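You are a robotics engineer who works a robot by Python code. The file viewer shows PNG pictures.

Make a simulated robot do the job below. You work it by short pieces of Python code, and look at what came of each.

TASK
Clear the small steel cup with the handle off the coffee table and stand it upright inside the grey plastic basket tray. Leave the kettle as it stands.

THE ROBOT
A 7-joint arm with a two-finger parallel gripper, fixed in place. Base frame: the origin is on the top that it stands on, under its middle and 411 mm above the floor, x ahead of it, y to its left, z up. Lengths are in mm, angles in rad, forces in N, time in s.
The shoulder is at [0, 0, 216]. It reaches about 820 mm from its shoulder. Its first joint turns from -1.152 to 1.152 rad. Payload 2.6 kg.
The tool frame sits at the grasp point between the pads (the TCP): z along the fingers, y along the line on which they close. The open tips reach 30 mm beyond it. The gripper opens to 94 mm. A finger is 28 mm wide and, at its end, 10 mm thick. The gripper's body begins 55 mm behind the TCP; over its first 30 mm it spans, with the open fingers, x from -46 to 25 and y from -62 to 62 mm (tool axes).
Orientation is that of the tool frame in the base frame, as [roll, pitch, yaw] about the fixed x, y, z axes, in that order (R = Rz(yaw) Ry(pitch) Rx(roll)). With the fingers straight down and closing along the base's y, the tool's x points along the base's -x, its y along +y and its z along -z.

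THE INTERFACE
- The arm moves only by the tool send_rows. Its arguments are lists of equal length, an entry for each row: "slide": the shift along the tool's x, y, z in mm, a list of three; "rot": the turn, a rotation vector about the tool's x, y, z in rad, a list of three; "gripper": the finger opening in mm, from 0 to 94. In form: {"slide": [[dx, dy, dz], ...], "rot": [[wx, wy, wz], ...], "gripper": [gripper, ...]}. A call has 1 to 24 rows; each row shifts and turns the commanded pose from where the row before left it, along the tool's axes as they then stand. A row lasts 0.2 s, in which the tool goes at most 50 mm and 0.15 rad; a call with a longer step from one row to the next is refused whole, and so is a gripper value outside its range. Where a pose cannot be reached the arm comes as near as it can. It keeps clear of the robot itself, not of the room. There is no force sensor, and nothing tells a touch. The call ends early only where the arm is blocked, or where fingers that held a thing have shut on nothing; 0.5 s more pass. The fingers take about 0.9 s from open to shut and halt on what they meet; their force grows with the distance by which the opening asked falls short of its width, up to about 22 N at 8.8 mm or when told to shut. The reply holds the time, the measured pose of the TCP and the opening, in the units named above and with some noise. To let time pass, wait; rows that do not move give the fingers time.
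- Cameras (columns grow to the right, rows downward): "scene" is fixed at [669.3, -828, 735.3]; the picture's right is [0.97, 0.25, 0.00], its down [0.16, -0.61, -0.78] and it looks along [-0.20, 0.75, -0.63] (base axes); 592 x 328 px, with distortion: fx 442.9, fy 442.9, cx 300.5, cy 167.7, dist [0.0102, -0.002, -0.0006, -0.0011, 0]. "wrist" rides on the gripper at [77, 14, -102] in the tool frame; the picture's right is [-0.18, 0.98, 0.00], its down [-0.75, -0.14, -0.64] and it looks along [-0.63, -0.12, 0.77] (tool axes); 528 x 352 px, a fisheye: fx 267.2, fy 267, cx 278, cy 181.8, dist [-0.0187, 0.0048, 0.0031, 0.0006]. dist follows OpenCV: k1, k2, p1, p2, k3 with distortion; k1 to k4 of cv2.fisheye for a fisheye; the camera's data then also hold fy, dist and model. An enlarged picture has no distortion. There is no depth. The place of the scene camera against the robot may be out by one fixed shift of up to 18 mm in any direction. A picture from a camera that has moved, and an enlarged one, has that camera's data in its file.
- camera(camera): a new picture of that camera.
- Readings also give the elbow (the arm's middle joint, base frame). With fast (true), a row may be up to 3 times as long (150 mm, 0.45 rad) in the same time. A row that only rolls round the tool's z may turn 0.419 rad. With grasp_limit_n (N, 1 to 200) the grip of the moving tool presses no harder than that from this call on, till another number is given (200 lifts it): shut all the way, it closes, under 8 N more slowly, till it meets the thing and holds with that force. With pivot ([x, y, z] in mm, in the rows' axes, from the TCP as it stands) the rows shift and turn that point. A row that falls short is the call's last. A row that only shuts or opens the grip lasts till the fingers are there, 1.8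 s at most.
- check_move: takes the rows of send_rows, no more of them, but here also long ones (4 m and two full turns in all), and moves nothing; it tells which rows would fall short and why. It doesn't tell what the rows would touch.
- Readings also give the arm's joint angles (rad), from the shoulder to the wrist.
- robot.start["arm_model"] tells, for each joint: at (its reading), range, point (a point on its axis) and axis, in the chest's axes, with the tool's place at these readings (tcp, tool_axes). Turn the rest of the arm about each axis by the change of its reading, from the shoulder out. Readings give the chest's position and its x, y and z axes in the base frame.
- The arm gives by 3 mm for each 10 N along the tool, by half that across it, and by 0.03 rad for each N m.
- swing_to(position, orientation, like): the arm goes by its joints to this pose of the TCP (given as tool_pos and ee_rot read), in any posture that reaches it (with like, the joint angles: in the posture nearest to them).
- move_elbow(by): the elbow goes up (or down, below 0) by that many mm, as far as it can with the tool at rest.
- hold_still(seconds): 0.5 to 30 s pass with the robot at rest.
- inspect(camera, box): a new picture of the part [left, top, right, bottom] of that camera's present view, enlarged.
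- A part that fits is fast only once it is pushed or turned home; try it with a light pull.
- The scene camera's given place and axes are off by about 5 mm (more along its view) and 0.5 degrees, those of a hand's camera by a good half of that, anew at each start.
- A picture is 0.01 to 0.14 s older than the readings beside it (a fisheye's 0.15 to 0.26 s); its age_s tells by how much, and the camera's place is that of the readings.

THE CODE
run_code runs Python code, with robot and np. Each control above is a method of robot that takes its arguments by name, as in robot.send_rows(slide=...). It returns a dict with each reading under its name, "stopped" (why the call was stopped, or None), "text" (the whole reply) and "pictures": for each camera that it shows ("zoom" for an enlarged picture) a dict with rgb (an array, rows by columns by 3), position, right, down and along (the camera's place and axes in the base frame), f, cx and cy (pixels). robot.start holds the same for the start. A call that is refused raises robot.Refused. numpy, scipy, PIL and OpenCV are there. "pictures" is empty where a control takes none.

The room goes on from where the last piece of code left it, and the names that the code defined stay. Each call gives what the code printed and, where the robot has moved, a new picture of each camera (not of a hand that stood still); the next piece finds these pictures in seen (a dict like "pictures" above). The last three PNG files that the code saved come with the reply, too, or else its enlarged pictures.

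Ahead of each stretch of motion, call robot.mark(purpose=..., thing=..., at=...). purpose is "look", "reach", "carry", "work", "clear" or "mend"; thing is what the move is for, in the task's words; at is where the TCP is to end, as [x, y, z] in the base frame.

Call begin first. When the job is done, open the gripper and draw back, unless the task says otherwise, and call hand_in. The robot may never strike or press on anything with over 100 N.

Request:
begin()

```text
The code runs in /workdir/runs/start0.
clock: 0.0
tool_pos: [297.3, -374.7, 264.1]
ee_rot: [3.141, 0.0, -3.141]
gripper_width: 94.0
joint angles: [0.846, 0.478, -0.084, 1.227, -0.492, 1.728, -1.456]
elbow: [109.5, -122.9, 479.6]
chest position: [0.9, -0.4, 215.6]
chest axes: [[1.0, 0.0, 0.0], [0.0, 1.0, 0.0], [0.0, 0.0, 1.0]]
at 0 s; pictures: scene, wrist
```

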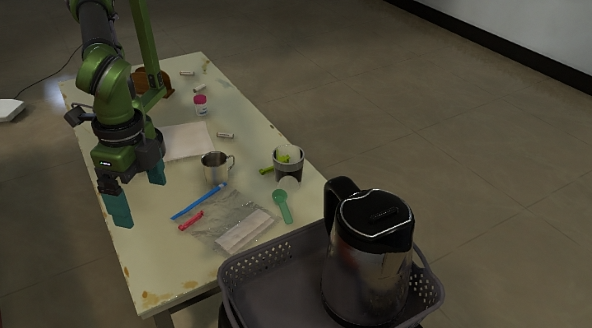

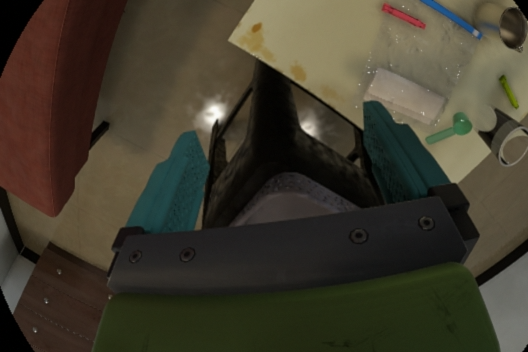

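```python
print(robot.start.keys())
for k,v in robot.start.items():
    if k!='pictures': print(k,v)
for k,p in robot.start['pictures'].items():
    print(k,{a:b for a,b in p.items() if a!='rgb'})
z1=robot.inspect(camera='scene',box=[180,130,260,200])
z2=robot.inspect(camera='scene',box=[200,160,460,328])
z3=robot.inspect(camera='scene',box=[30,0,350,328])
print(z1['text'])
print({a:b for a,b in z1['pictures']['zoom'].items() if a!='rgb'})
```

```text
dict_keys(['stopped', 'text', 'clock', 'tool_pos', 'ee_rot', 'gripper_width', 'joint angles', 'elbow', 'chest position', 'chest axes', 'pictures', 'arm_model'])
stopped None
text clock: 0.0
tool_pos: [297.3, -374.7, 264.1]
ee_rot: [3.141, 0.0, -3.141]
gripper_width: 94.0
joint angles: [0.846, 0.478, -0.084, 1.227, -0.492, 1.728, -1.456]
elbow: [109.5, -122.9, 479.6]
chest position: [0.9, -0.4, 215.6]
chest axes: [[1.0, 0.0, 0.0], [0.0, 1.0, 0.0], [0.0, 0.0, 1.0]]
clock 0.0
tool_pos [297.3, -374.7, 264.1]
ee_rot [3.141, 0.0, -3.141]
gripper_width 94.0
joint angles [0.846, 0.478, -0.084, 1.227, -0.492, 1.728, -1.456]
elbow [109.5, -122.9, 479.6]
chest position [0.9, -0.4, 215.6]
chest axes [[1.0, 0.0, 0.0], [0.0, 1.0, 0.0], [0.0, 0.0, 1.0]]
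arm_model {'at': [0.84631, 0.47874, -0.08308, 1.22627, -0.49148, 1.7284, -1.45508], 'range': [[-1.11701, 1.11701], [-1.46608, 2.05949], [-2.56563, 2.56563], [0.03491, 2.56563], [-2.86234, 2.86234], [-2.86234, 2.86234], [-3.00197, 3.00197]], 'point': [[0.0, 0.0, -116.0], [0.0, 0.0, 0.0], [28.4, -32.1, 82.6], [109.2, -126.9, 262.4], [171.5, -207.7, 276.8], [297.2, -374.6, 248.9], [297.2, -374.6, 183.9]], 'axis': [[0.0, 0.0, -1.0], [0.7488, 0.6628, 0.0], [0.3053, -0.3449, 0.8876], [0.795, 0.6054, -0.0382], [0.5965, -0.7916, -0.1324], [0.8602, 0.1, -0.5001], [0.0, -0.0001, -1.0]], 'slides': [False, False, False, False, False, False, False], 'tcp': [297.2, -374.6, 48.9], 'tool_axes': [[-1.0, 0.0, 0.0], [0.0, 1.0, -0.0001], [0.0, -0.0001, -1.0]]}
scene {'position': array([ 669.3, -828. ,  735.3]), 'right': array([0.9671, 0.2543, 0.    ]), 'down': array([ 0.1595, -0.6067, -0.7788]), 'along': array([-0.1981,  0.7532, -0.6273]), 'f': 442.9, 'cx': 300.5, 'cy': 167.7, 'fy': 442.9, 'dist': array([ 0.0102, -0.002 , -0.0006, -0.0011,  0.    ]), 'model': 'radial', 'age_s': 0.037}
wrist {'position': array([ 220.3, -359.2,  365.9]), 'right': array([1.851e-01, 9.827e-01, 2.000e-04]), 'down': array([ 0.7534, -0.142 ,  0.6422]), 'along': array([ 0.6311, -0.1187, -0.7667]), 'f': 267.2, 'cx': 278.0, 'cy': 181.8, 'fy': 267.0, 'dist': array([-0.0187,  0.0048,  0.0031,  0.0006]), 'model': 'fisheye', 'age_s': 0.179}
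4.69 times; it has an f, cx and cy of its own
{'position': array([ 669.3, -828. ,  735.3]), 'right': array([0.9671, 0.2543, 0.    ]), 'down': array([ 0.1595, -0.6067, -0.7788]), 'along': array([-0.1981,  0.7532, -0.6273]), 'f': 2078.3, 'cx': 673.1, 'cy': 176.5, 'age_s': 0.037}
at 0 s; pictures: 002_zoom.png, 003_zoom.png, 004_zoom.png
```

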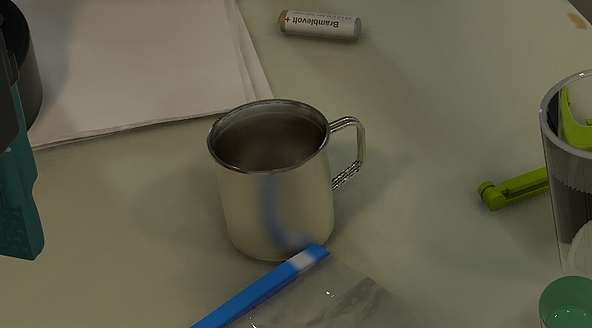

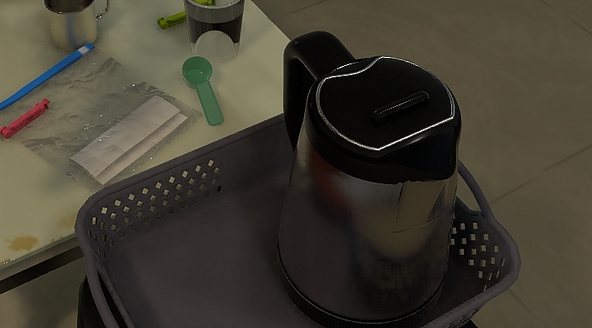

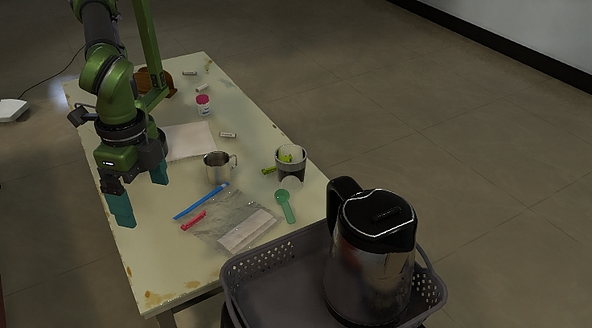

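```python
import cv2
from PIL import Image
from scipy.spatial.transform import Rotation as Rot
def ray(p,u,v):
    K=np.array([[p['f'],0,p['cx']],[0,p.get('fy',p['f']),p['cy']],[0,0,1.]])
    pt=np.array([[[u,v]]],float)
    m=p.get('model')
    if m=='fisheye': n=cv2.fisheye.undistortPoints(pt,K,np.array(p['dist'],float))[0,0]
    elif m=='radial': n=cv2.undistortPoints(pt,K,np.array(p['dist'],float))[0,0]
    else: n=np.array([(u-p['cx'])/p['f'],(v-p['cy'])/p['f']])
    d=n[0]*np.array(p['right'])+n[1]*np.array(p['down'])+np.array(p['along'])
    return np.array(p['position'],float),d/np.linalg.norm(d)
def onz(p,u,v,z=0):
    o,d=ray(p,u,v); return o+d*(z-o[2])/d[2]
def proj(p,X):
    X=np.atleast_2d(X).astype(float)-p['position']
    C=np.stack([X@p['right'],X@p['down'],X@p['along']],1)
    K=np.array([[p['f'],0,p['cx']],[0,p.get('fy',p['f']),p['cy']],[0,0,1.]])
    m=p.get('model')
    if m=='fisheye': return cv2.fisheye.projectPoints(C[:,None],np.zeros(3),np.zeros(3),K,np.array(p['dist'],float))[0][:,0]
    return cv2.projectPoints(C[:,None],np.zeros(3),np.zeros(3),K,np.array(p['dist'],float) if m else np.zeros(5))[0][:,0]
def tri(*rs):
    A=np.zeros((3,3));b=np.zeros(3)
    for o,d in rs:
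        M=np.eye(3)-np.outer(d,d);A+=M;b+=M@o
    X=np.linalg.solve(A,b)
    return X,[np.linalg.norm(np.cross(X-o,d)) for o,d in rs]
def save(p,name,s=2):
    im=Image.fromarray(np.asarray(p['rgb']).astype(np.uint8)); im.resize((im.width*s,im.height*s),Image.LANCZOS).save(name)
S0=robot.start['pictures']['scene'];W0=robot.start['pictures']['wrist']
Z1=z1['pictures']['zoom'];Z2=z2['pictures']['zoom']
wz=robot.inspect(camera='wrist',box=[440,0,528,70])['pictures']['zoom']
wz2=robot.inspect(camera='wrist',box=[190,50,400,240])['pictures']['zoom']
save(W0,'w0.png');save(wz,'wz.png');save(wz2,'wz2.png')
print(onz(Z1,283,240),onz(S0,140,317),onz(W0,229,40))
print(tri(ray(S0,140,317),ray(W0,229,40)))
```

```text
[246.08129615 -52.23031786   0.        ] [ 2.61060185e+02 -4.49837635e+02  1.13686838e-13] [ 265.25407109 -434.48325577    0.        ]
(array([ 261.42108454, -440.96275333,   -8.57899392]), [np.float64(6.780778757168124), np.float64(6.780778757167945)])
at 0 s; pictures: w0.png, wz.png, wz2.png
```

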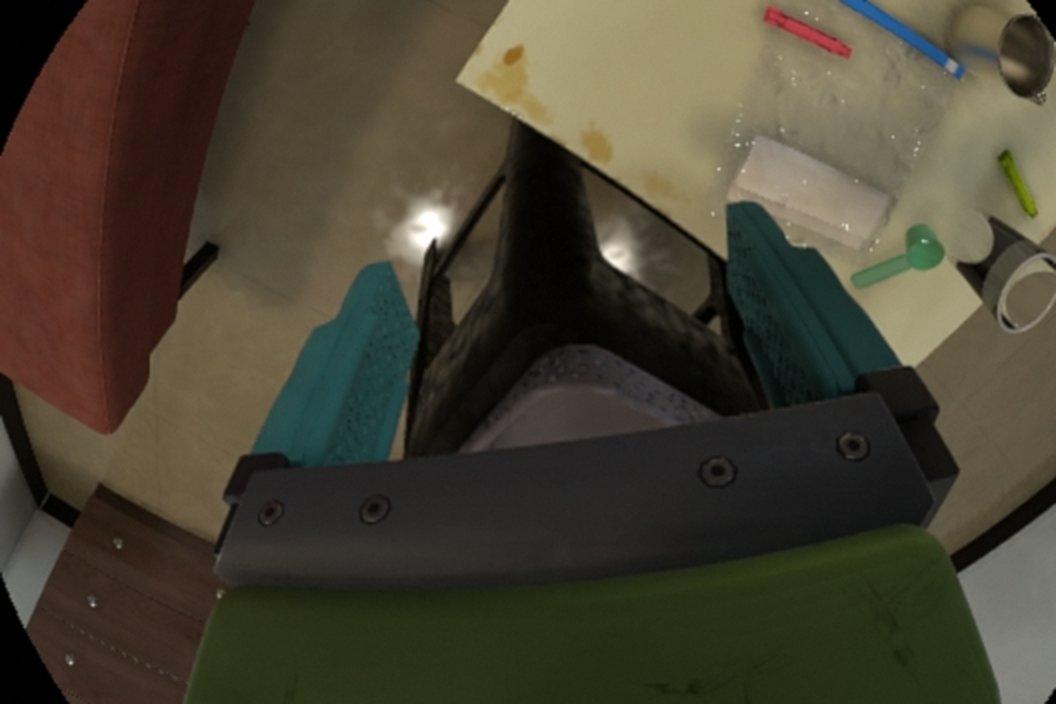

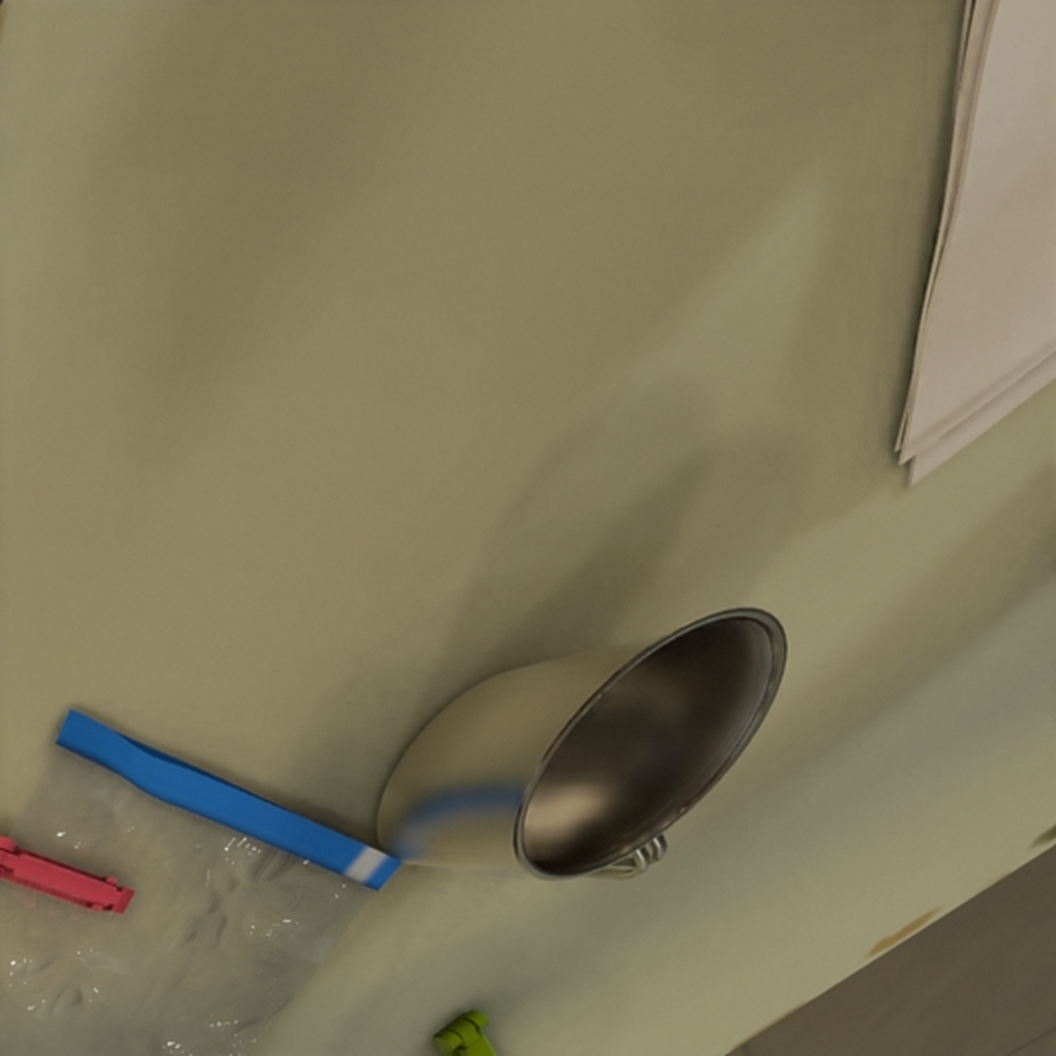

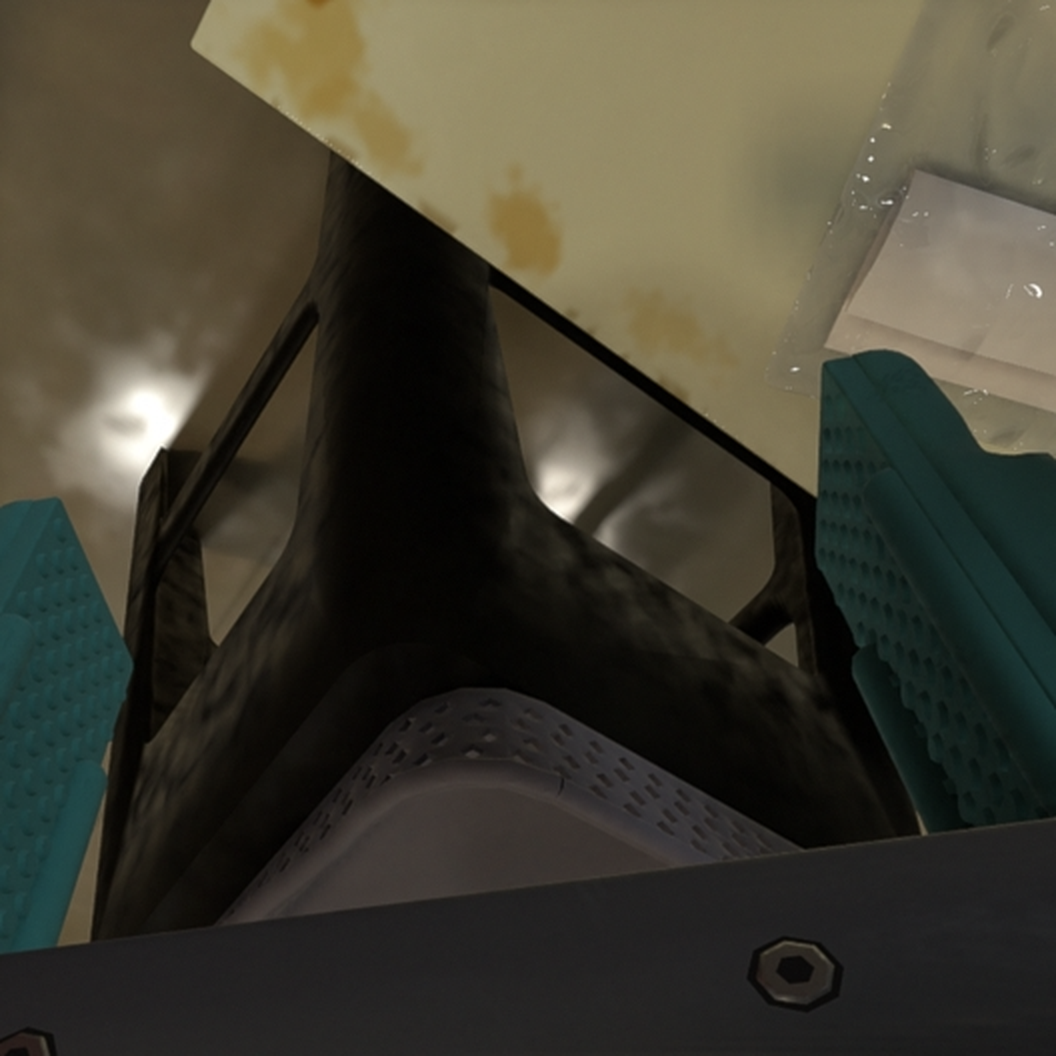

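```python
ZA=robot.inspect(camera='scene',box=[160,170,300,260])['pictures']['zoom']
ZB=robot.inspect(camera='scene',box=[205,225,345,328])['pictures']['zoom']
WA=robot.inspect(camera='wrist',box=[360,0,520,150])['pictures']['zoom']
save(ZA,'za.png');save(ZB,'zb.png');save(WA,'wa.png')
```

```text
at 0 s; pictures: za.png, zb.png, wa.png
```

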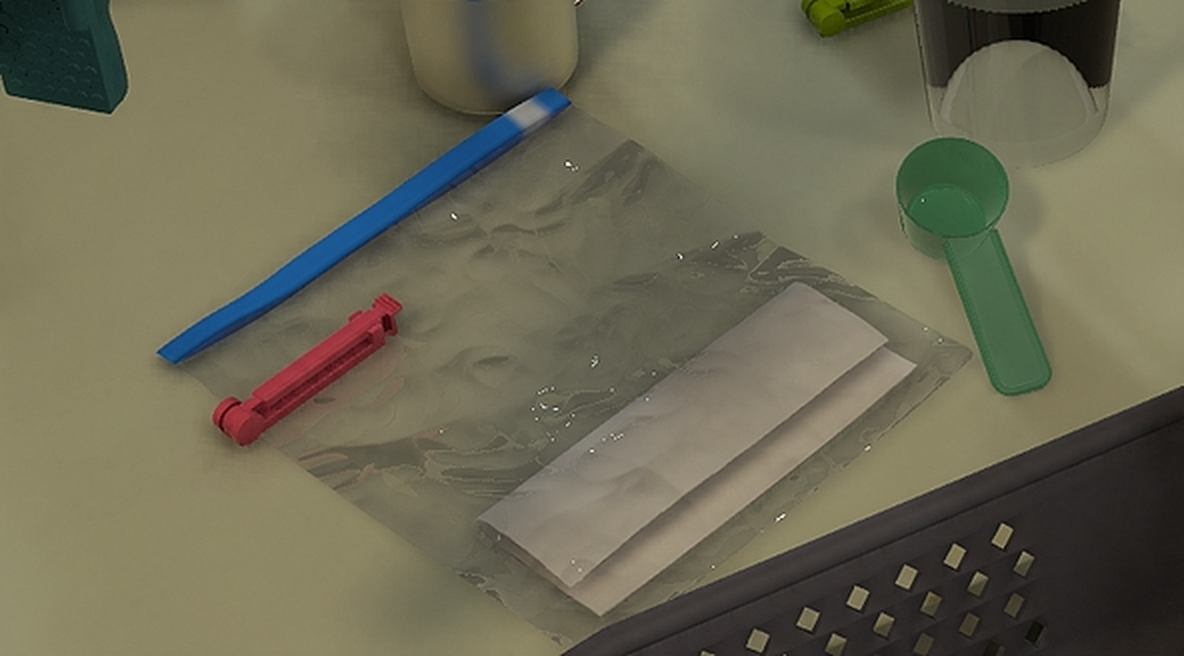

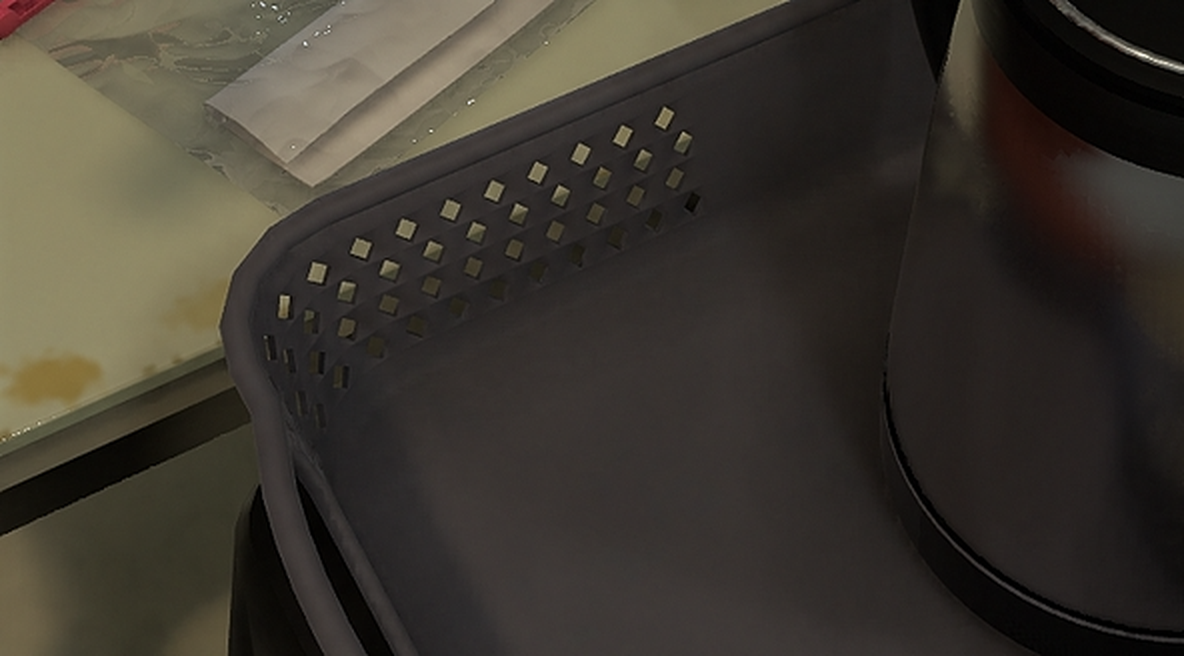

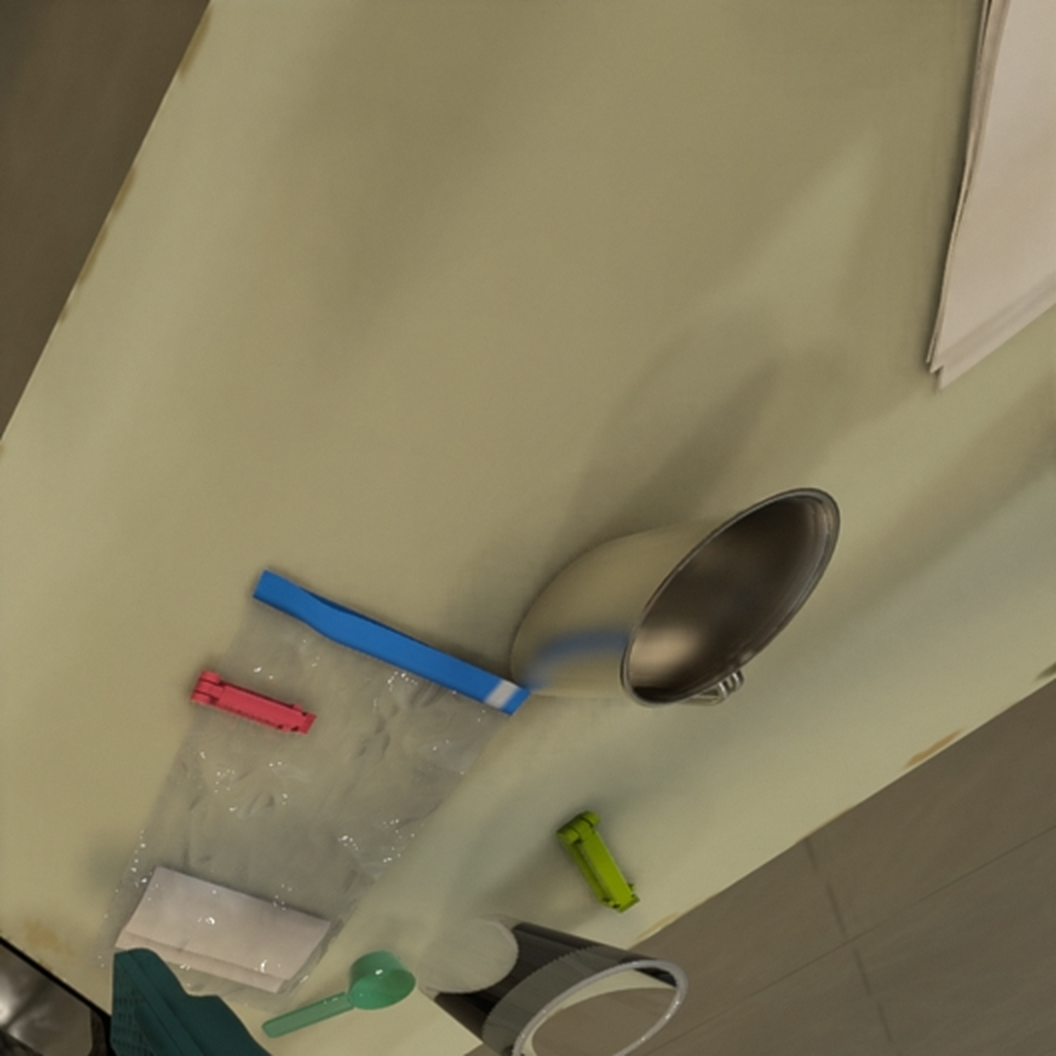

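```python
h=lambda u,v:((u+.5)/2-.5,(v+.5)/2-.5)
M=[((157,353),(265,570)),((177,364),(253,596)),((572,102),(511,715)),((553,88),(530,692)),((477,519),(158,866)),((797,282),(331,921)),((1022,390),(265,1030))]
for a,b in M:
    X,e=tri(ray(ZA,*h(*a)),ray(WA,*h(*b)))
    print(X.round(1),round(e[0],1),onz(ZA,*h(*a),3).round(1),onz(WA,*h(*b),3).round(1))
ZF=robot.inspect(camera='scene',box=[85,150,185,235])['pictures']['zoom']
im=np.ascontiguousarray(cv2.resize(np.asarray(ZF['rgb']).astype(np.uint8),None,fx=2,fy=2,interpolation=cv2.INTER_CUBIC))
T=np.array(robot.start['tool_pos'])
for sy in(-1,1):
  for yy in (47,57):
    for sx in (-14,14):
        q=proj(ZF,T+[sx,sy*yy,-30])[0]*2+.5
        cv2.circle(im,(int(q[0]),int(q[1])),3,(255,0,0),-1)
Image.fromarray(im).save('zf.png')
save(Z1,'z1.png')
```

```text
[ 205.4 -208.    15.4] 7.3 [ 195.2 -205.3    3. ] [ 208.7 -195.6    3. ]
[ 213.6 -211.4   15.5] 6.8 [ 203.6 -208.1    3. ] [ 216.9 -199.5    3. ]
[286.6 -73.8  23.2] 4.3 [276.4 -58.7   3. ] [292.  -51.1   3. ]
[278.  -69.7  24. ] 4.2 [267.2 -53.5   3. ] [283.  -46.1   3. ]
[ 328.  -245.2   13.9] 6.8 [ 321.  -244.1    3. ] [ 335.4 -235.1    3. ]
[ 385.3 -128.8   14.9] 4.5 [ 380.6 -123.3    3. ] [ 393.5 -115.5    3. ]
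[ 466.8 -151.6   10.3] 4.8 [ 464.4 -151.2    3. ] [ 475.2 -141.9    3. ]
at 0 s; pictures: zf.png, z1.png
```

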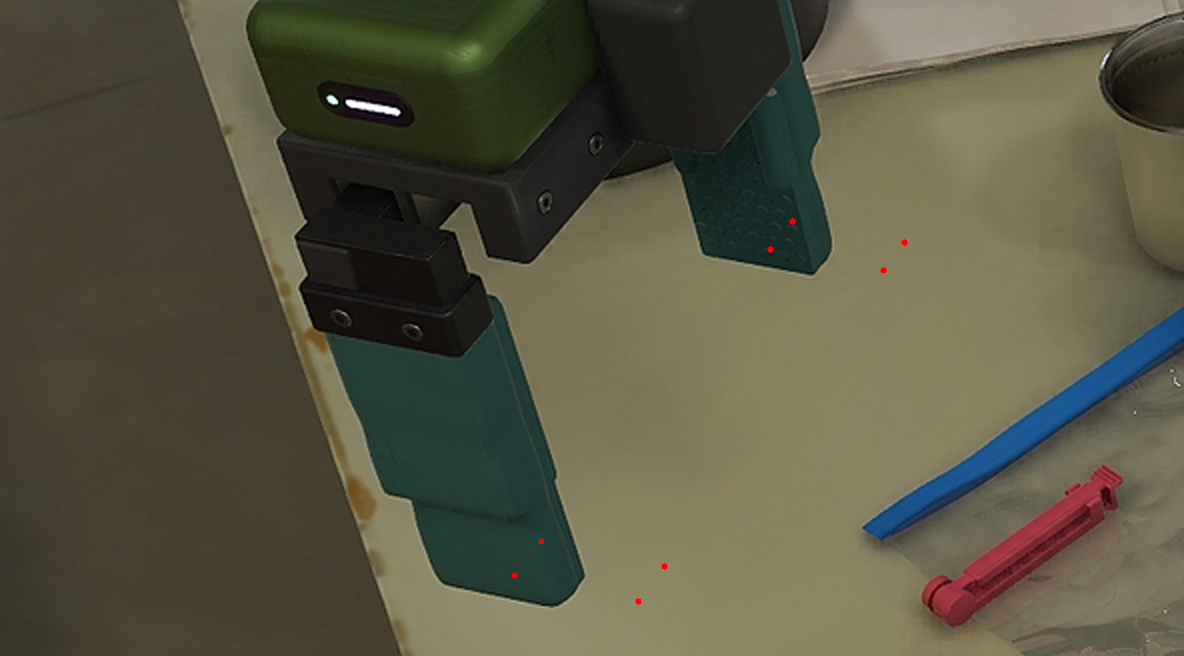

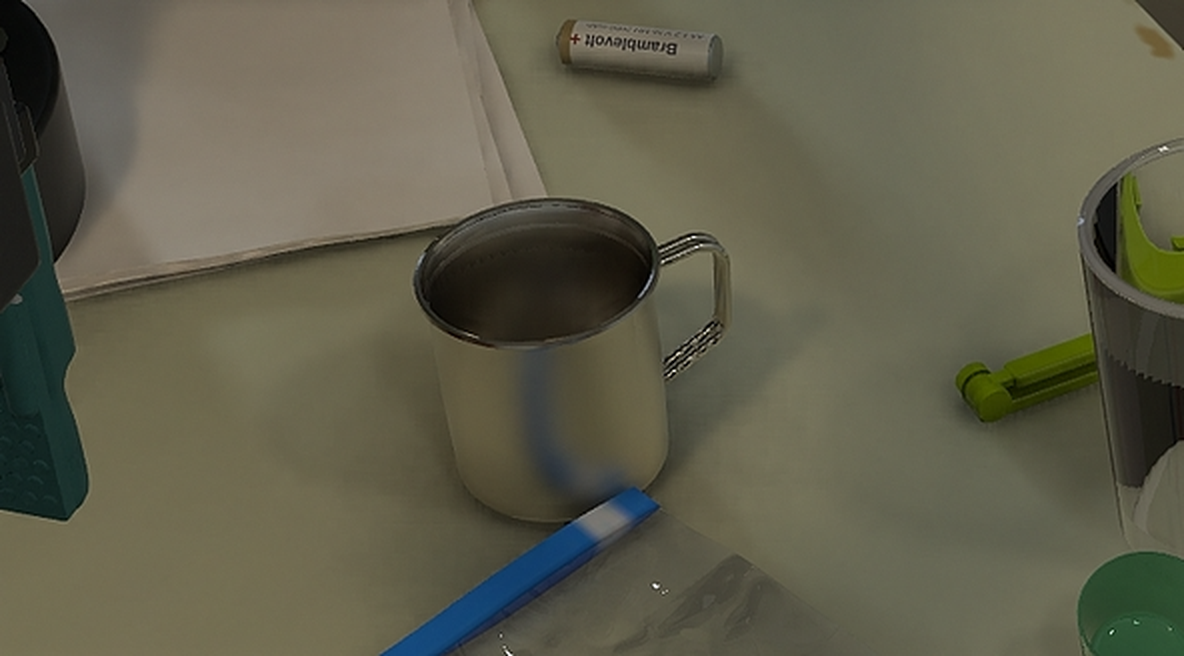

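```python
from scipy.optimize import least_squares
def adj(p,dt,dr):
    q=dict(p);R=Rot.from_rotvec(dr).as_matrix()
    q['position']=np.array(p['position'])+dt
    for k in('right','down','along'): q[k]=R@np.array(p[k])
    return q
FT=[(T+[-14,47,-30],h(704,254)),(T+[14,47,-30],h(812,274)),(T+[14,-47,-30],h(585,574))]
rimS=[h(*x) for x in [(414,283),(432,243),(480,211),(550,197),(610,206),(648,233),(661,263),(645,301),(600,333),(530,349),(470,343),(430,319)]]
rimW=[h(*x) for x in [(514,840),(530,780),(580,710),(650,645),(710,614),(755,607),(782,625),(786,665),(765,725),(710,795),(620,862),(560,879),(527,870)]]
def circ(c,r,n=360):
    t=np.linspace(0,2*np.pi,n);return np.stack([c[0]+r*np.cos(t),c[1]+r*np.sin(t),np.full(n,c[2])],1)
def cres(p,pts,c,r):
    return [np.linalg.norm(onz(p,*q,c[2])[:2]-c[:2])-r for q in pts]
zs=[3,3,4,4,6,6,3]
def res(x):
    ds,rs,dw,rw=x[:3],x[3:6],x[6:9],x[9:12]
    c=x[12:15];r=x[15]
    out=list(ds/11)+list(rs/0.007)+list(dw/2.5)+list(rw/0.005)
    for (a,b),z in zip(M,zs):
        X,e=tri(ray(adj(ZA,ds,rs),*h(*a)),ray(adj(WA,dw,rw),*h(*b)))
        o1,d1=ray(adj(ZA,ds,rs),*h(*a));o2,d2=ray(adj(WA,dw,rw),*h(*b));n=np.cross(d1,d2);n/=np.linalg.norm(n)
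        out+= [(o1-o2)@n/1.0,(X[2]-z)/3]
    out+=list((onz(adj(S0,ds,rs),139,315)-onz(adj(W0,dw,rw),228.5,39.5))[:2]/3)
    for X,q in FT: out+=list((proj(adj(ZF,ds,rs),X)[0]-q)/4)
    out+=list(np.array(cres(adj(Z1,ds,rs),rimS,c,r))/0.7)+list(np.array(cres(adj(wz,dw,rw),rimW,c,r))/0.7)
    return np.array(out)
x0=np.r_[np.zeros(12),260,-45,65,30]
sol=least_squares(res,x0);X=sol.x
print(X[:3].round(1),X[3:6].round(4),X[6:9].round(1),X[9:12].round(4),X[12:].round(1),sol.cost)
print(sol.fun.round(1))
ds,rs,dw,rw=X[:3],X[3:6],X[6:9],X[9:12];cupc=X[12:15];cupr=X[15]
SC=lambda p:adj(p,ds,rs)
def draw(p,curves,name,s=2):
    im=np.ascontiguousarray(cv2.resize(np.asarray(p['rgb']).astype(np.uint8),None,fx=s,fy=s,interpolation=cv2.INTER_CUBIC))
    im=(255*(im/255.)**0.7).astype(np.uint8)
    for C in curves:
        for q in (proj(p,C)+.5)*s-.5:
            if abs(q).max()<1e4: cv2.circle(im,(int(round(q[0])),int(round(q[1]))),1,(255,0,0),-1)
    Image.fromarray(im).save(name)
cs=[circ(cupc,cupr,60),circ([*cupc[:2],0],cupr-3,60)]
draw(SC(Z1),cs,'a.png');draw(adj(wz,dw,rw),cs,'b.png')
print('handle',[onz(SC(Z1),*h(705,238),z).round(1) for z in (55,60,65)], tri(ray(SC(Z1),*h(705,238)),ray(adj(wz,dw,rw),*h(650,855))))
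```

```text
[ 6.7 10.2 -2.9] [-0.0024 -0.0028 -0.0043] [ 1.4 -1.7 -0.6] [-0.0048 -0.0017  0.0007] [258.5 -41.   65.4  32.1] 8.906777421556408
[ 0.6  0.9 -0.3 -0.3 -0.4 -0.6  0.6 -0.7 -0.2 -1.  -0.3  0.1  0.3  0.1
 -0.6  0.3 -0.6  0.6 -0.8  0.7  0.7 -0.1 -0.6 -0.8  0.3 -0.4  1.2 -0.2
 -0.5  0.1  0.4  0.2  0.4  0.4 -0.4 -0.1  0.5  0.4 -0.  -1.  -0.2  0.1
  0.5  0.4  0.5 -0.5  0.1  0.7 -0.2  0.4 -0.2 -0.3 -0.6 -0.6  1.1  1.1
  0.  -1.  -0.5]
handle [array([289.6,  -4.1,  55. ]), array([292.4, -10.1,  60. ]), array([295.3, -16.1,  65. ])] (array([290.21527249,  -6.31471269,  55.35974469]), [np.float64(1.162471906587426), np.float64(1.1624719065874531)])
at 0 s; pictures: a.png, b.png
```

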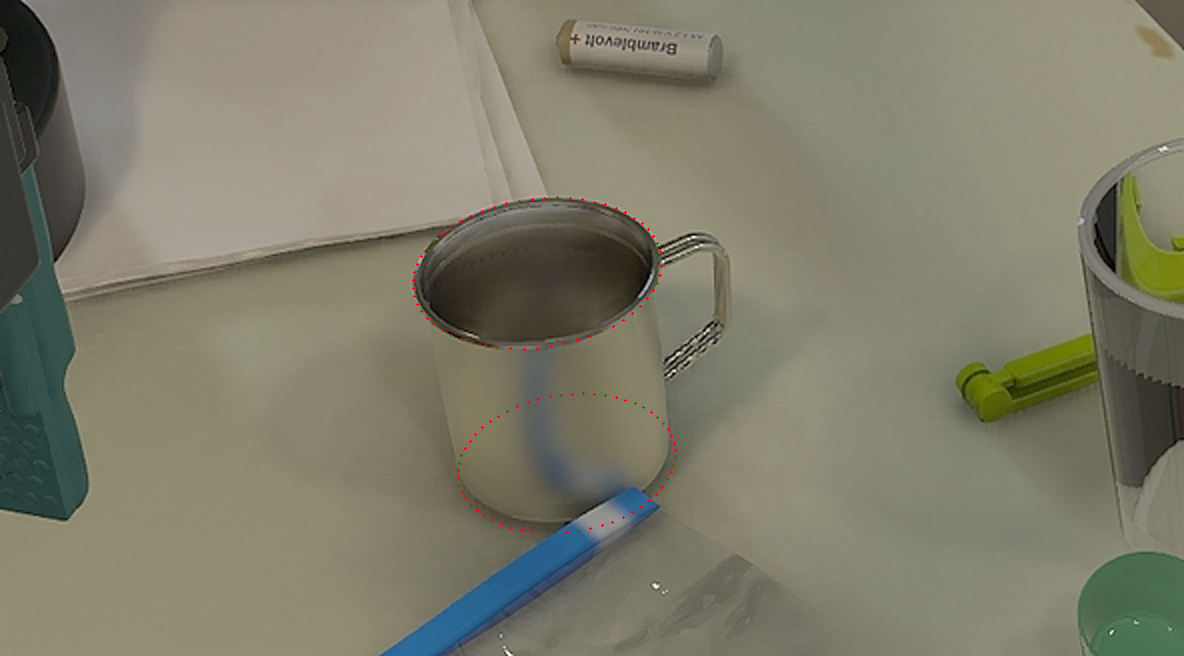

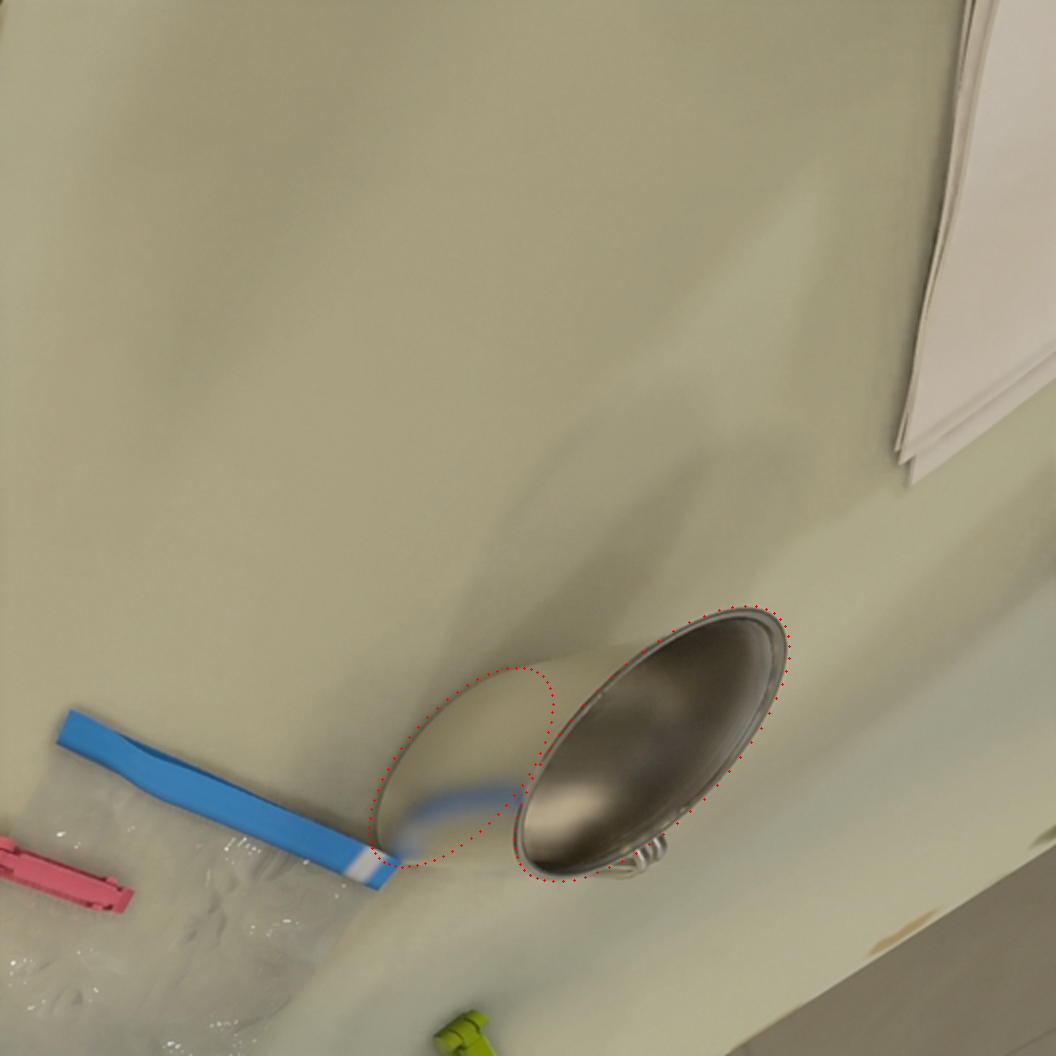

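```python
WC=lambda p:adj(p,dw,rw)
bw=[(218,925),(290,862),(350,810),(400,772),(450,760),(510,762),(562,778),(640,820),(720,860)]
bs=[(790,0),(560,90),(340,187),(272,226),(235,272),(220,328),(229,372),(250,415),(262,490),(290,575),(330,655)]
import matplotlib
matplotlib.use('Agg')
import matplotlib.pyplot as plt
fig,ax=plt.subplots(2,3,figsize=(13,9))
for a,z in zip(ax.flat,(80,100,120,140,160,180)):
    A=np.array([onz(WC(wz2),*h(*q),z) for q in bw]);B=np.array([onz(SC(ZB),*h(*q),z) for q in bs])
    a.plot(A[:,0],A[:,1],'r.-');a.plot(B[:,0],B[:,1],'b.-');a.set_title(z);a.axis('equal');a.grid()
fig.savefig('c.png')
ZC=robot.inspect(camera='scene',box=[200,170,460,328])['pictures']['zoom'];draw(ZC,[],'zc.png')
```

```text
Traceback (most recent call last):
  File "code6", line 4, in <module>
    import matplotlib
ModuleNotFoundError: No module named 'matplotlib'
at 0 s; pictures: none, as the robot has not moved
```

```python
def pd(P,B):
    out=[]
    for p in P:
        best=1e9
        for a,b in zip(B[:-1],B[1:]):
            t=np.clip((p-a)@(b-a)/((b-a)@(b-a)),0,1);d=p-(a+t*(b-a));n=np.linalg.norm(d)
            if n<abs(best): best=n*np.sign((b-a)[0]*d[1]-(b-a)[1]*d[0])
        out.append(best)
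    return np.array(out)
for z in range(100,260,10):
    A=np.array([onz(WC(wz2),*h(*q),z) for q in bw]);B=np.array([onz(SC(ZB),*h(*q),z) for q in bs])
    print(z,pd(A[:,:2],B[:,:2]).round(0),A[4].round(0))
ZC=robot.inspect(camera='scene',box=[200,170,460,328])['pictures']['zoom'];draw(ZC,[],'zc.png')
```

```text
100 [42. 16. 18. 18. 24. 40. 50. 50. 49.] [ 455. -400.  100.]
110 [24. 13. 13. 11. 20. 32. 34. 35. 35.] [ 446. -398.  110.]
120 [ 8.  9.  6.  8. 14. 19. 19. 20. 20.] [ 437. -397.  120.]
130 [3. 4. 1. 2. 3. 4. 4. 5. 5.] [ 428. -395.  130.]
140 [ -0.  -3.  -4.  -9. -11. -11. -11. -10. -10.] [ 420. -394.  140.]
150 [ -5.  -8. -13. -21. -25. -26. -27. -25. -25.] [ 411. -393.  150.]
160 [-13. -14. -24. -35. -40. -41. -42. -40. -40.] [ 402. -391.  160.]
170 [-17. -25. -38. -50. -54. -57. -57. -55. -55.] [ 393. -390.  170.]
180 [-23. -37. -53. -65. -69. -72. -72. -69. -70.] [ 384. -388.  180.]
190 [-35. -52. -68. -79. -84. -87. -88. -85. -85.] [ 376. -387.  190.]
200 [ -49.  -68.  -83.  -95. -100. -103. -103. -100. -100.] [ 367. -385.  200.]
210 [ -65.  -84.  -99. -110. -115. -118. -118. -115. -115.] [ 358. -384.  210.]
220 [ -82. -100. -115. -126. -131. -133. -134. -131. -130.] [ 349. -382.  220.]
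230 [ -99. -117. -131. -141. -146. -149. -149. -146. -145.] [ 340. -381.  230.]
240 [-117. -134. -148. -157. -162. -164. -164. -162. -160.] [ 332. -379.  240.]
250 [-135. -152. -164. -173. -177. -179. -180. -177. -175.] [ 323. -378.  250.]
at 0 s; pictures: zc.png
```

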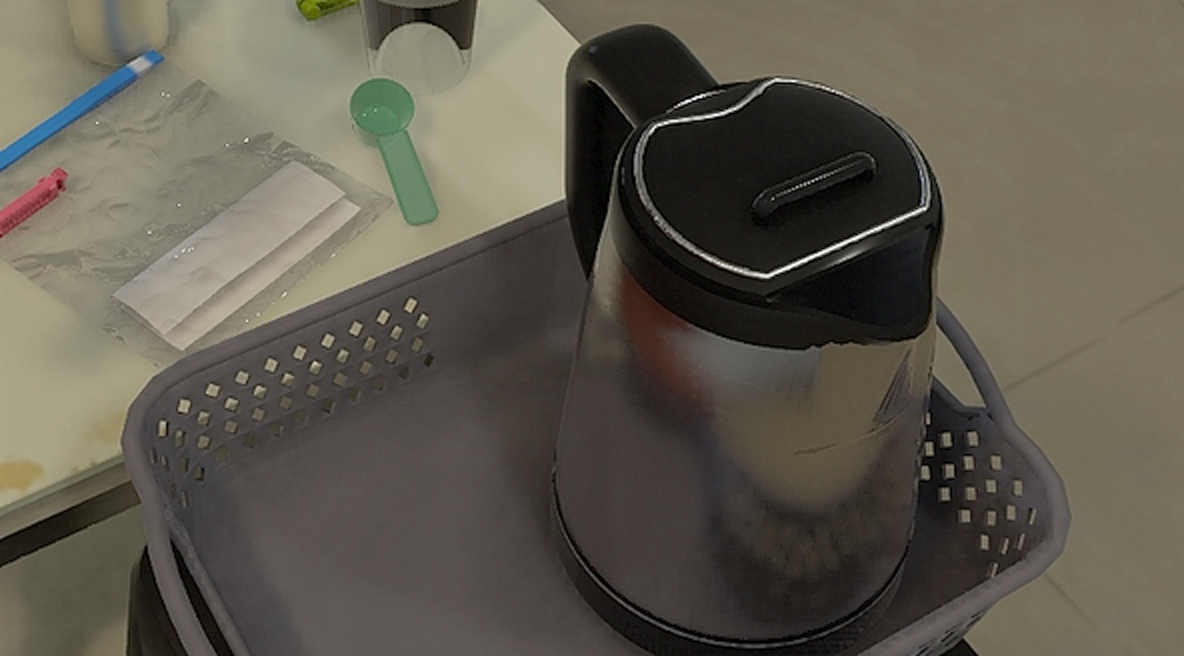

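```python
P=SC(ZC)
for q in [(566,203),(185,358),(150,380),(125,420),(125,470),(160,580),(195,655),(945,305),(1010,410),(1065,490),(1068,540),(1030,580),(900,655)]:
    print(q,onz(P,*h(*q),133).round(0))
# kettle rings: bottom ring and lid ring share an axis
kb=[h(*q) for q in [(553,470),(560,520),(600,582),(660,625),(740,646),(820,636),(875,603),(905,555)]]
kt=[h(*q) for q in [(650,125),(636,170),(650,215),(700,256),(765,276),(926,205),(918,155),(880,110),(830,87),(780,79)]]
def fitc(p,pts,z):
    A=np.array([onz(p,*q,z)[:2] for q in pts])
    s=least_squares(lambda x:np.linalg.norm(A-x[:2],axis=1)-x[2],np.r_[A.mean(0),50]);return s.x.round(1),np.abs(s.fun).max().round(1)
for z in (50,70,90,110):print('base',z,fitc(P,kb,z))
for z in (240,260,280,300):print('lid',z,fitc(P,kt,z),onz(P,*h(610,40),z-10).round(0))
for z in (40,50,60,70,80):
    print(z,[onz(WC(wz2),*h(*q),z)[:2].round(0) for q in [(350,770),(400,715),(455,690),(520,692),(550,705),(800,845)]])
ZD=robot.inspect(camera='scene',box=[205,240,335,328])['pictures']['zoom']
im=np.asarray(ZD['rgb']).astype(float);im=np.clip((im-20)*4,0,255).astype(np.uint8)
Image.fromarray(im).resize((1184,656),Image.LANCZOS).save('zd.png')
WD=robot.inspect(camera='wrist',box=[230,155,360,225])['pictures']['zoom']
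im=np.asarray(WD['rgb']).astype(float);im=np.clip((im)*2.5,0,255).astype(np.uint8)
Image.fromarray(im).resize((im.shape[1]*2,im.shape[0]*2),Image.LANCZOS).save('wd.png')
```

```text
(566, 203) [ 573. -238.  133.]
(185, 358) [ 439. -365.  133.]
(150, 380) [ 429. -380.  133.]
(125, 420) [ 427. -401.  133.]
(125, 470) [ 436. -424.  133.]
(160, 580) [ 468. -466.  133.]
(195, 655) [ 492. -491.  133.]
(945, 305) [ 742. -257.  133.]
(1010, 410) [ 771. -307.  133.]
(1065, 490) [ 792. -341.  133.]
(1068, 540) [ 794. -364.  133.]
(1030, 580) [ 780. -385.  133.]
(900, 655) [ 736. -428.  133.]
base 50 (array([ 666. , -308.6,   79.1]), np.float64(0.5))
base 70 (array([ 666.3, -323.5,   76.8]), np.float64(0.5))
base 90 (array([ 666.6, -338.4,   74.5]), np.float64(0.5))
base 110 (array([ 666.9, -353.4,   72.1]), np.float64(0.5))
lid 240 (array([ 666.4, -305.4,   54.7]), np.float64(1.2)) [ 587. -234.  230.]
lid 260 (array([ 666.8, -326.2,   52.5]), np.float64(1.2)) [ 591. -257.  250.]
lid 280 (array([ 667.2, -347. ,   50.3]), np.float64(1.1)) [ 594. -281.  270.]
lid 300 (array([ 667.6, -367.8,   48.1]), np.float64(1.1)) [ 598. -304.  290.]
40 [array([ 505., -447.]), array([ 482., -423.]), array([ 474., -401.]), array([ 479., -378.]), array([ 487., -368.]), array([ 578., -277.])]
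50 [array([ 497., -445.]), array([ 474., -421.]), array([ 467., -400.]), array([ 472., -378.]), array([ 479., -368.]), array([ 567., -280.])]
60 [array([ 488., -442.]), array([ 466., -419.]), array([ 459., -399.]), array([ 464., -377.]), array([ 471., -368.]), array([ 556., -282.])]
70 [array([ 479., -439.]), array([ 458., -417.]), array([ 451., -397.]), array([ 456., -376.]), array([ 463., -367.]), array([ 546., -285.])]
80 [array([ 471., -437.]), array([ 450., -415.]), array([ 443., -396.]), array([ 448., -376.]), array([ 455., -367.]), array([ 535., -287.])]
at 0 s; pictures: zd.png, wd.png
```

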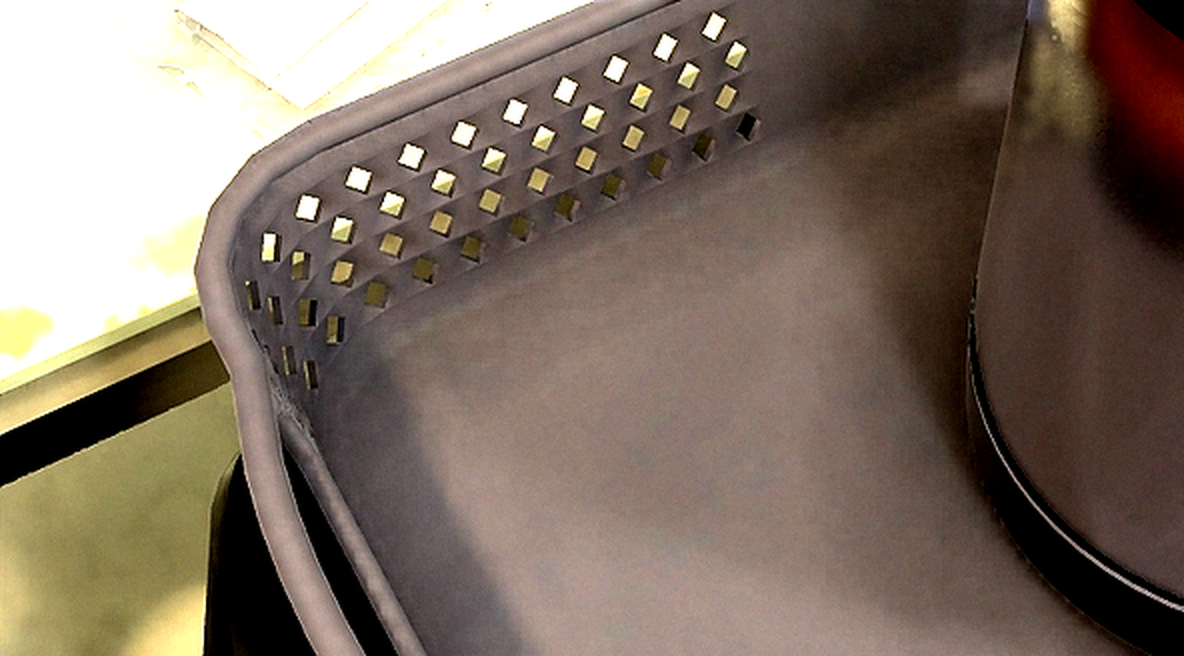

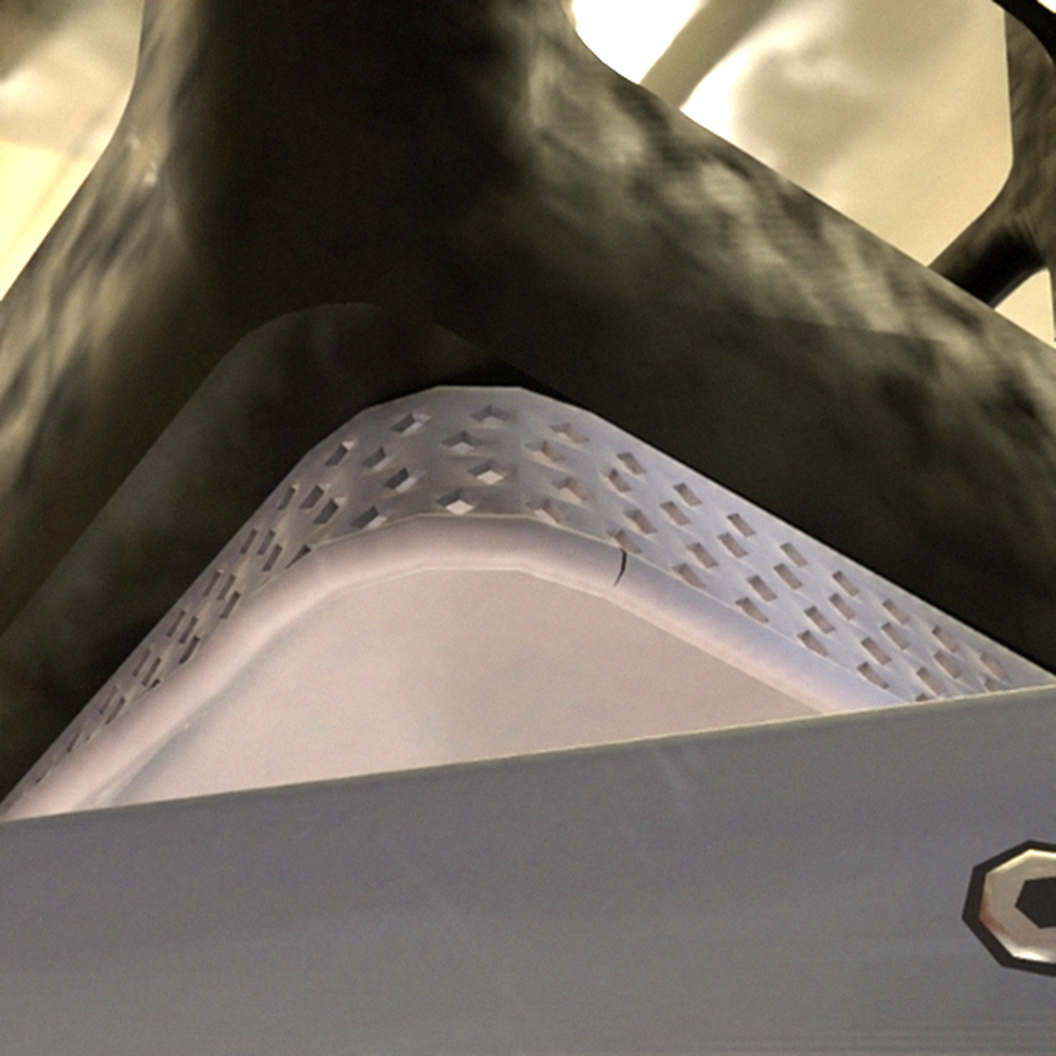

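```python
hw=[(288,495),(340,453),(412,422),(490,412),(568,434),(628,463),(685,494),(739,524),(792,553),(845,583),(895,610),(944,638),(990,667)]
hs=[(310,373),(335,329),(376,294),(424,270),(472,248),(520,228),(567,207),(613,186),(658,166),(703,146),(748,126)]
for sh in range(0,5):
    r=[tri(ray(SC(ZD),*h(*a)),ray(WC(WD),*h(*b))) for a,b in zip(hs,hw[sh:])]
    print(sh,[round(x[0][2]) for x in r],[round(x[1][0],1) for x in r], r[3][0].round(0))
ZG=robot.inspect(camera='scene',box=[55,85,175,185])['pictures']['zoom']
R0=Rot.from_euler('xyz',robot.start['ee_rot']).as_matrix()
cam=T+R0@[77,14,-102]
def ring(c,r,p):
    t=np.linspace(0,2*np.pi,80);d=c-p['position'];d/=np.linalg.norm(d);a=np.cross(d,[0,0,1]);a/=np.linalg.norm(a);b=np.cross(d,a)
    return c+r*(np.outer(np.cos(t),a)+np.outer(np.sin(t),b))
draw(SC(ZG),[ring(cam,1,ZG),ring(cam,20,ZG),ring(cam,40,ZG)],'zg.png')
```

```text
0 [101, 97, 91, 84, 81, 80, 79, 79, 79, 79, 79] [np.float64(6.4), np.float64(9.6), np.float64(11.8), np.float64(12.4), np.float64(11.3), np.float64(11.0), np.float64(10.7), np.float64(10.5), np.float64(10.3), np.float64(9.9), np.float64(9.8)] [ 457. -377.   84.]
1 [92, 89, 85, 83, 82, 81, 81, 81, 81, 81, 81] [np.float64(4.4), np.float64(5.7), np.float64(6.5), np.float64(5.5), np.float64(5.4), np.float64(5.1), np.float64(5.1), np.float64(5.0), np.float64(4.7), np.float64(4.6), np.float64(4.5)] [ 460. -369.   83.]
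2 [84, 83, 84, 84, 84, 84, 83, 84, 83, 83, 84] [np.float64(0.4), np.float64(0.4), np.float64(0.3), np.float64(0.3), np.float64(0.3), np.float64(0.4), np.float64(0.4), np.float64(0.5), np.float64(0.5), np.float64(0.6), np.float64(0.5)] [ 463. -364.   84.]
3 [79, 83, 86, 86, 86, 86, 86, 86, 86, 86] [np.float64(5.1), np.float64(6.4), np.float64(6.0), np.float64(5.9), np.float64(5.8), np.float64(5.7), np.float64(5.8), np.float64(5.6), np.float64(5.6), np.float64(5.5)] [ 465. -359.   86.]
4 [79, 85, 88, 89, 89, 89, 89, 89, 89] [np.float64(12.0), np.float64(12.1), np.float64(11.6), np.float64(11.2), np.float64(11.0), np.float64(11.0), np.float64(10.8), np.float64(10.6), np.float64(10.4)] [ 467. -355.   89.]
at 0 s; pictures: zg.png
```

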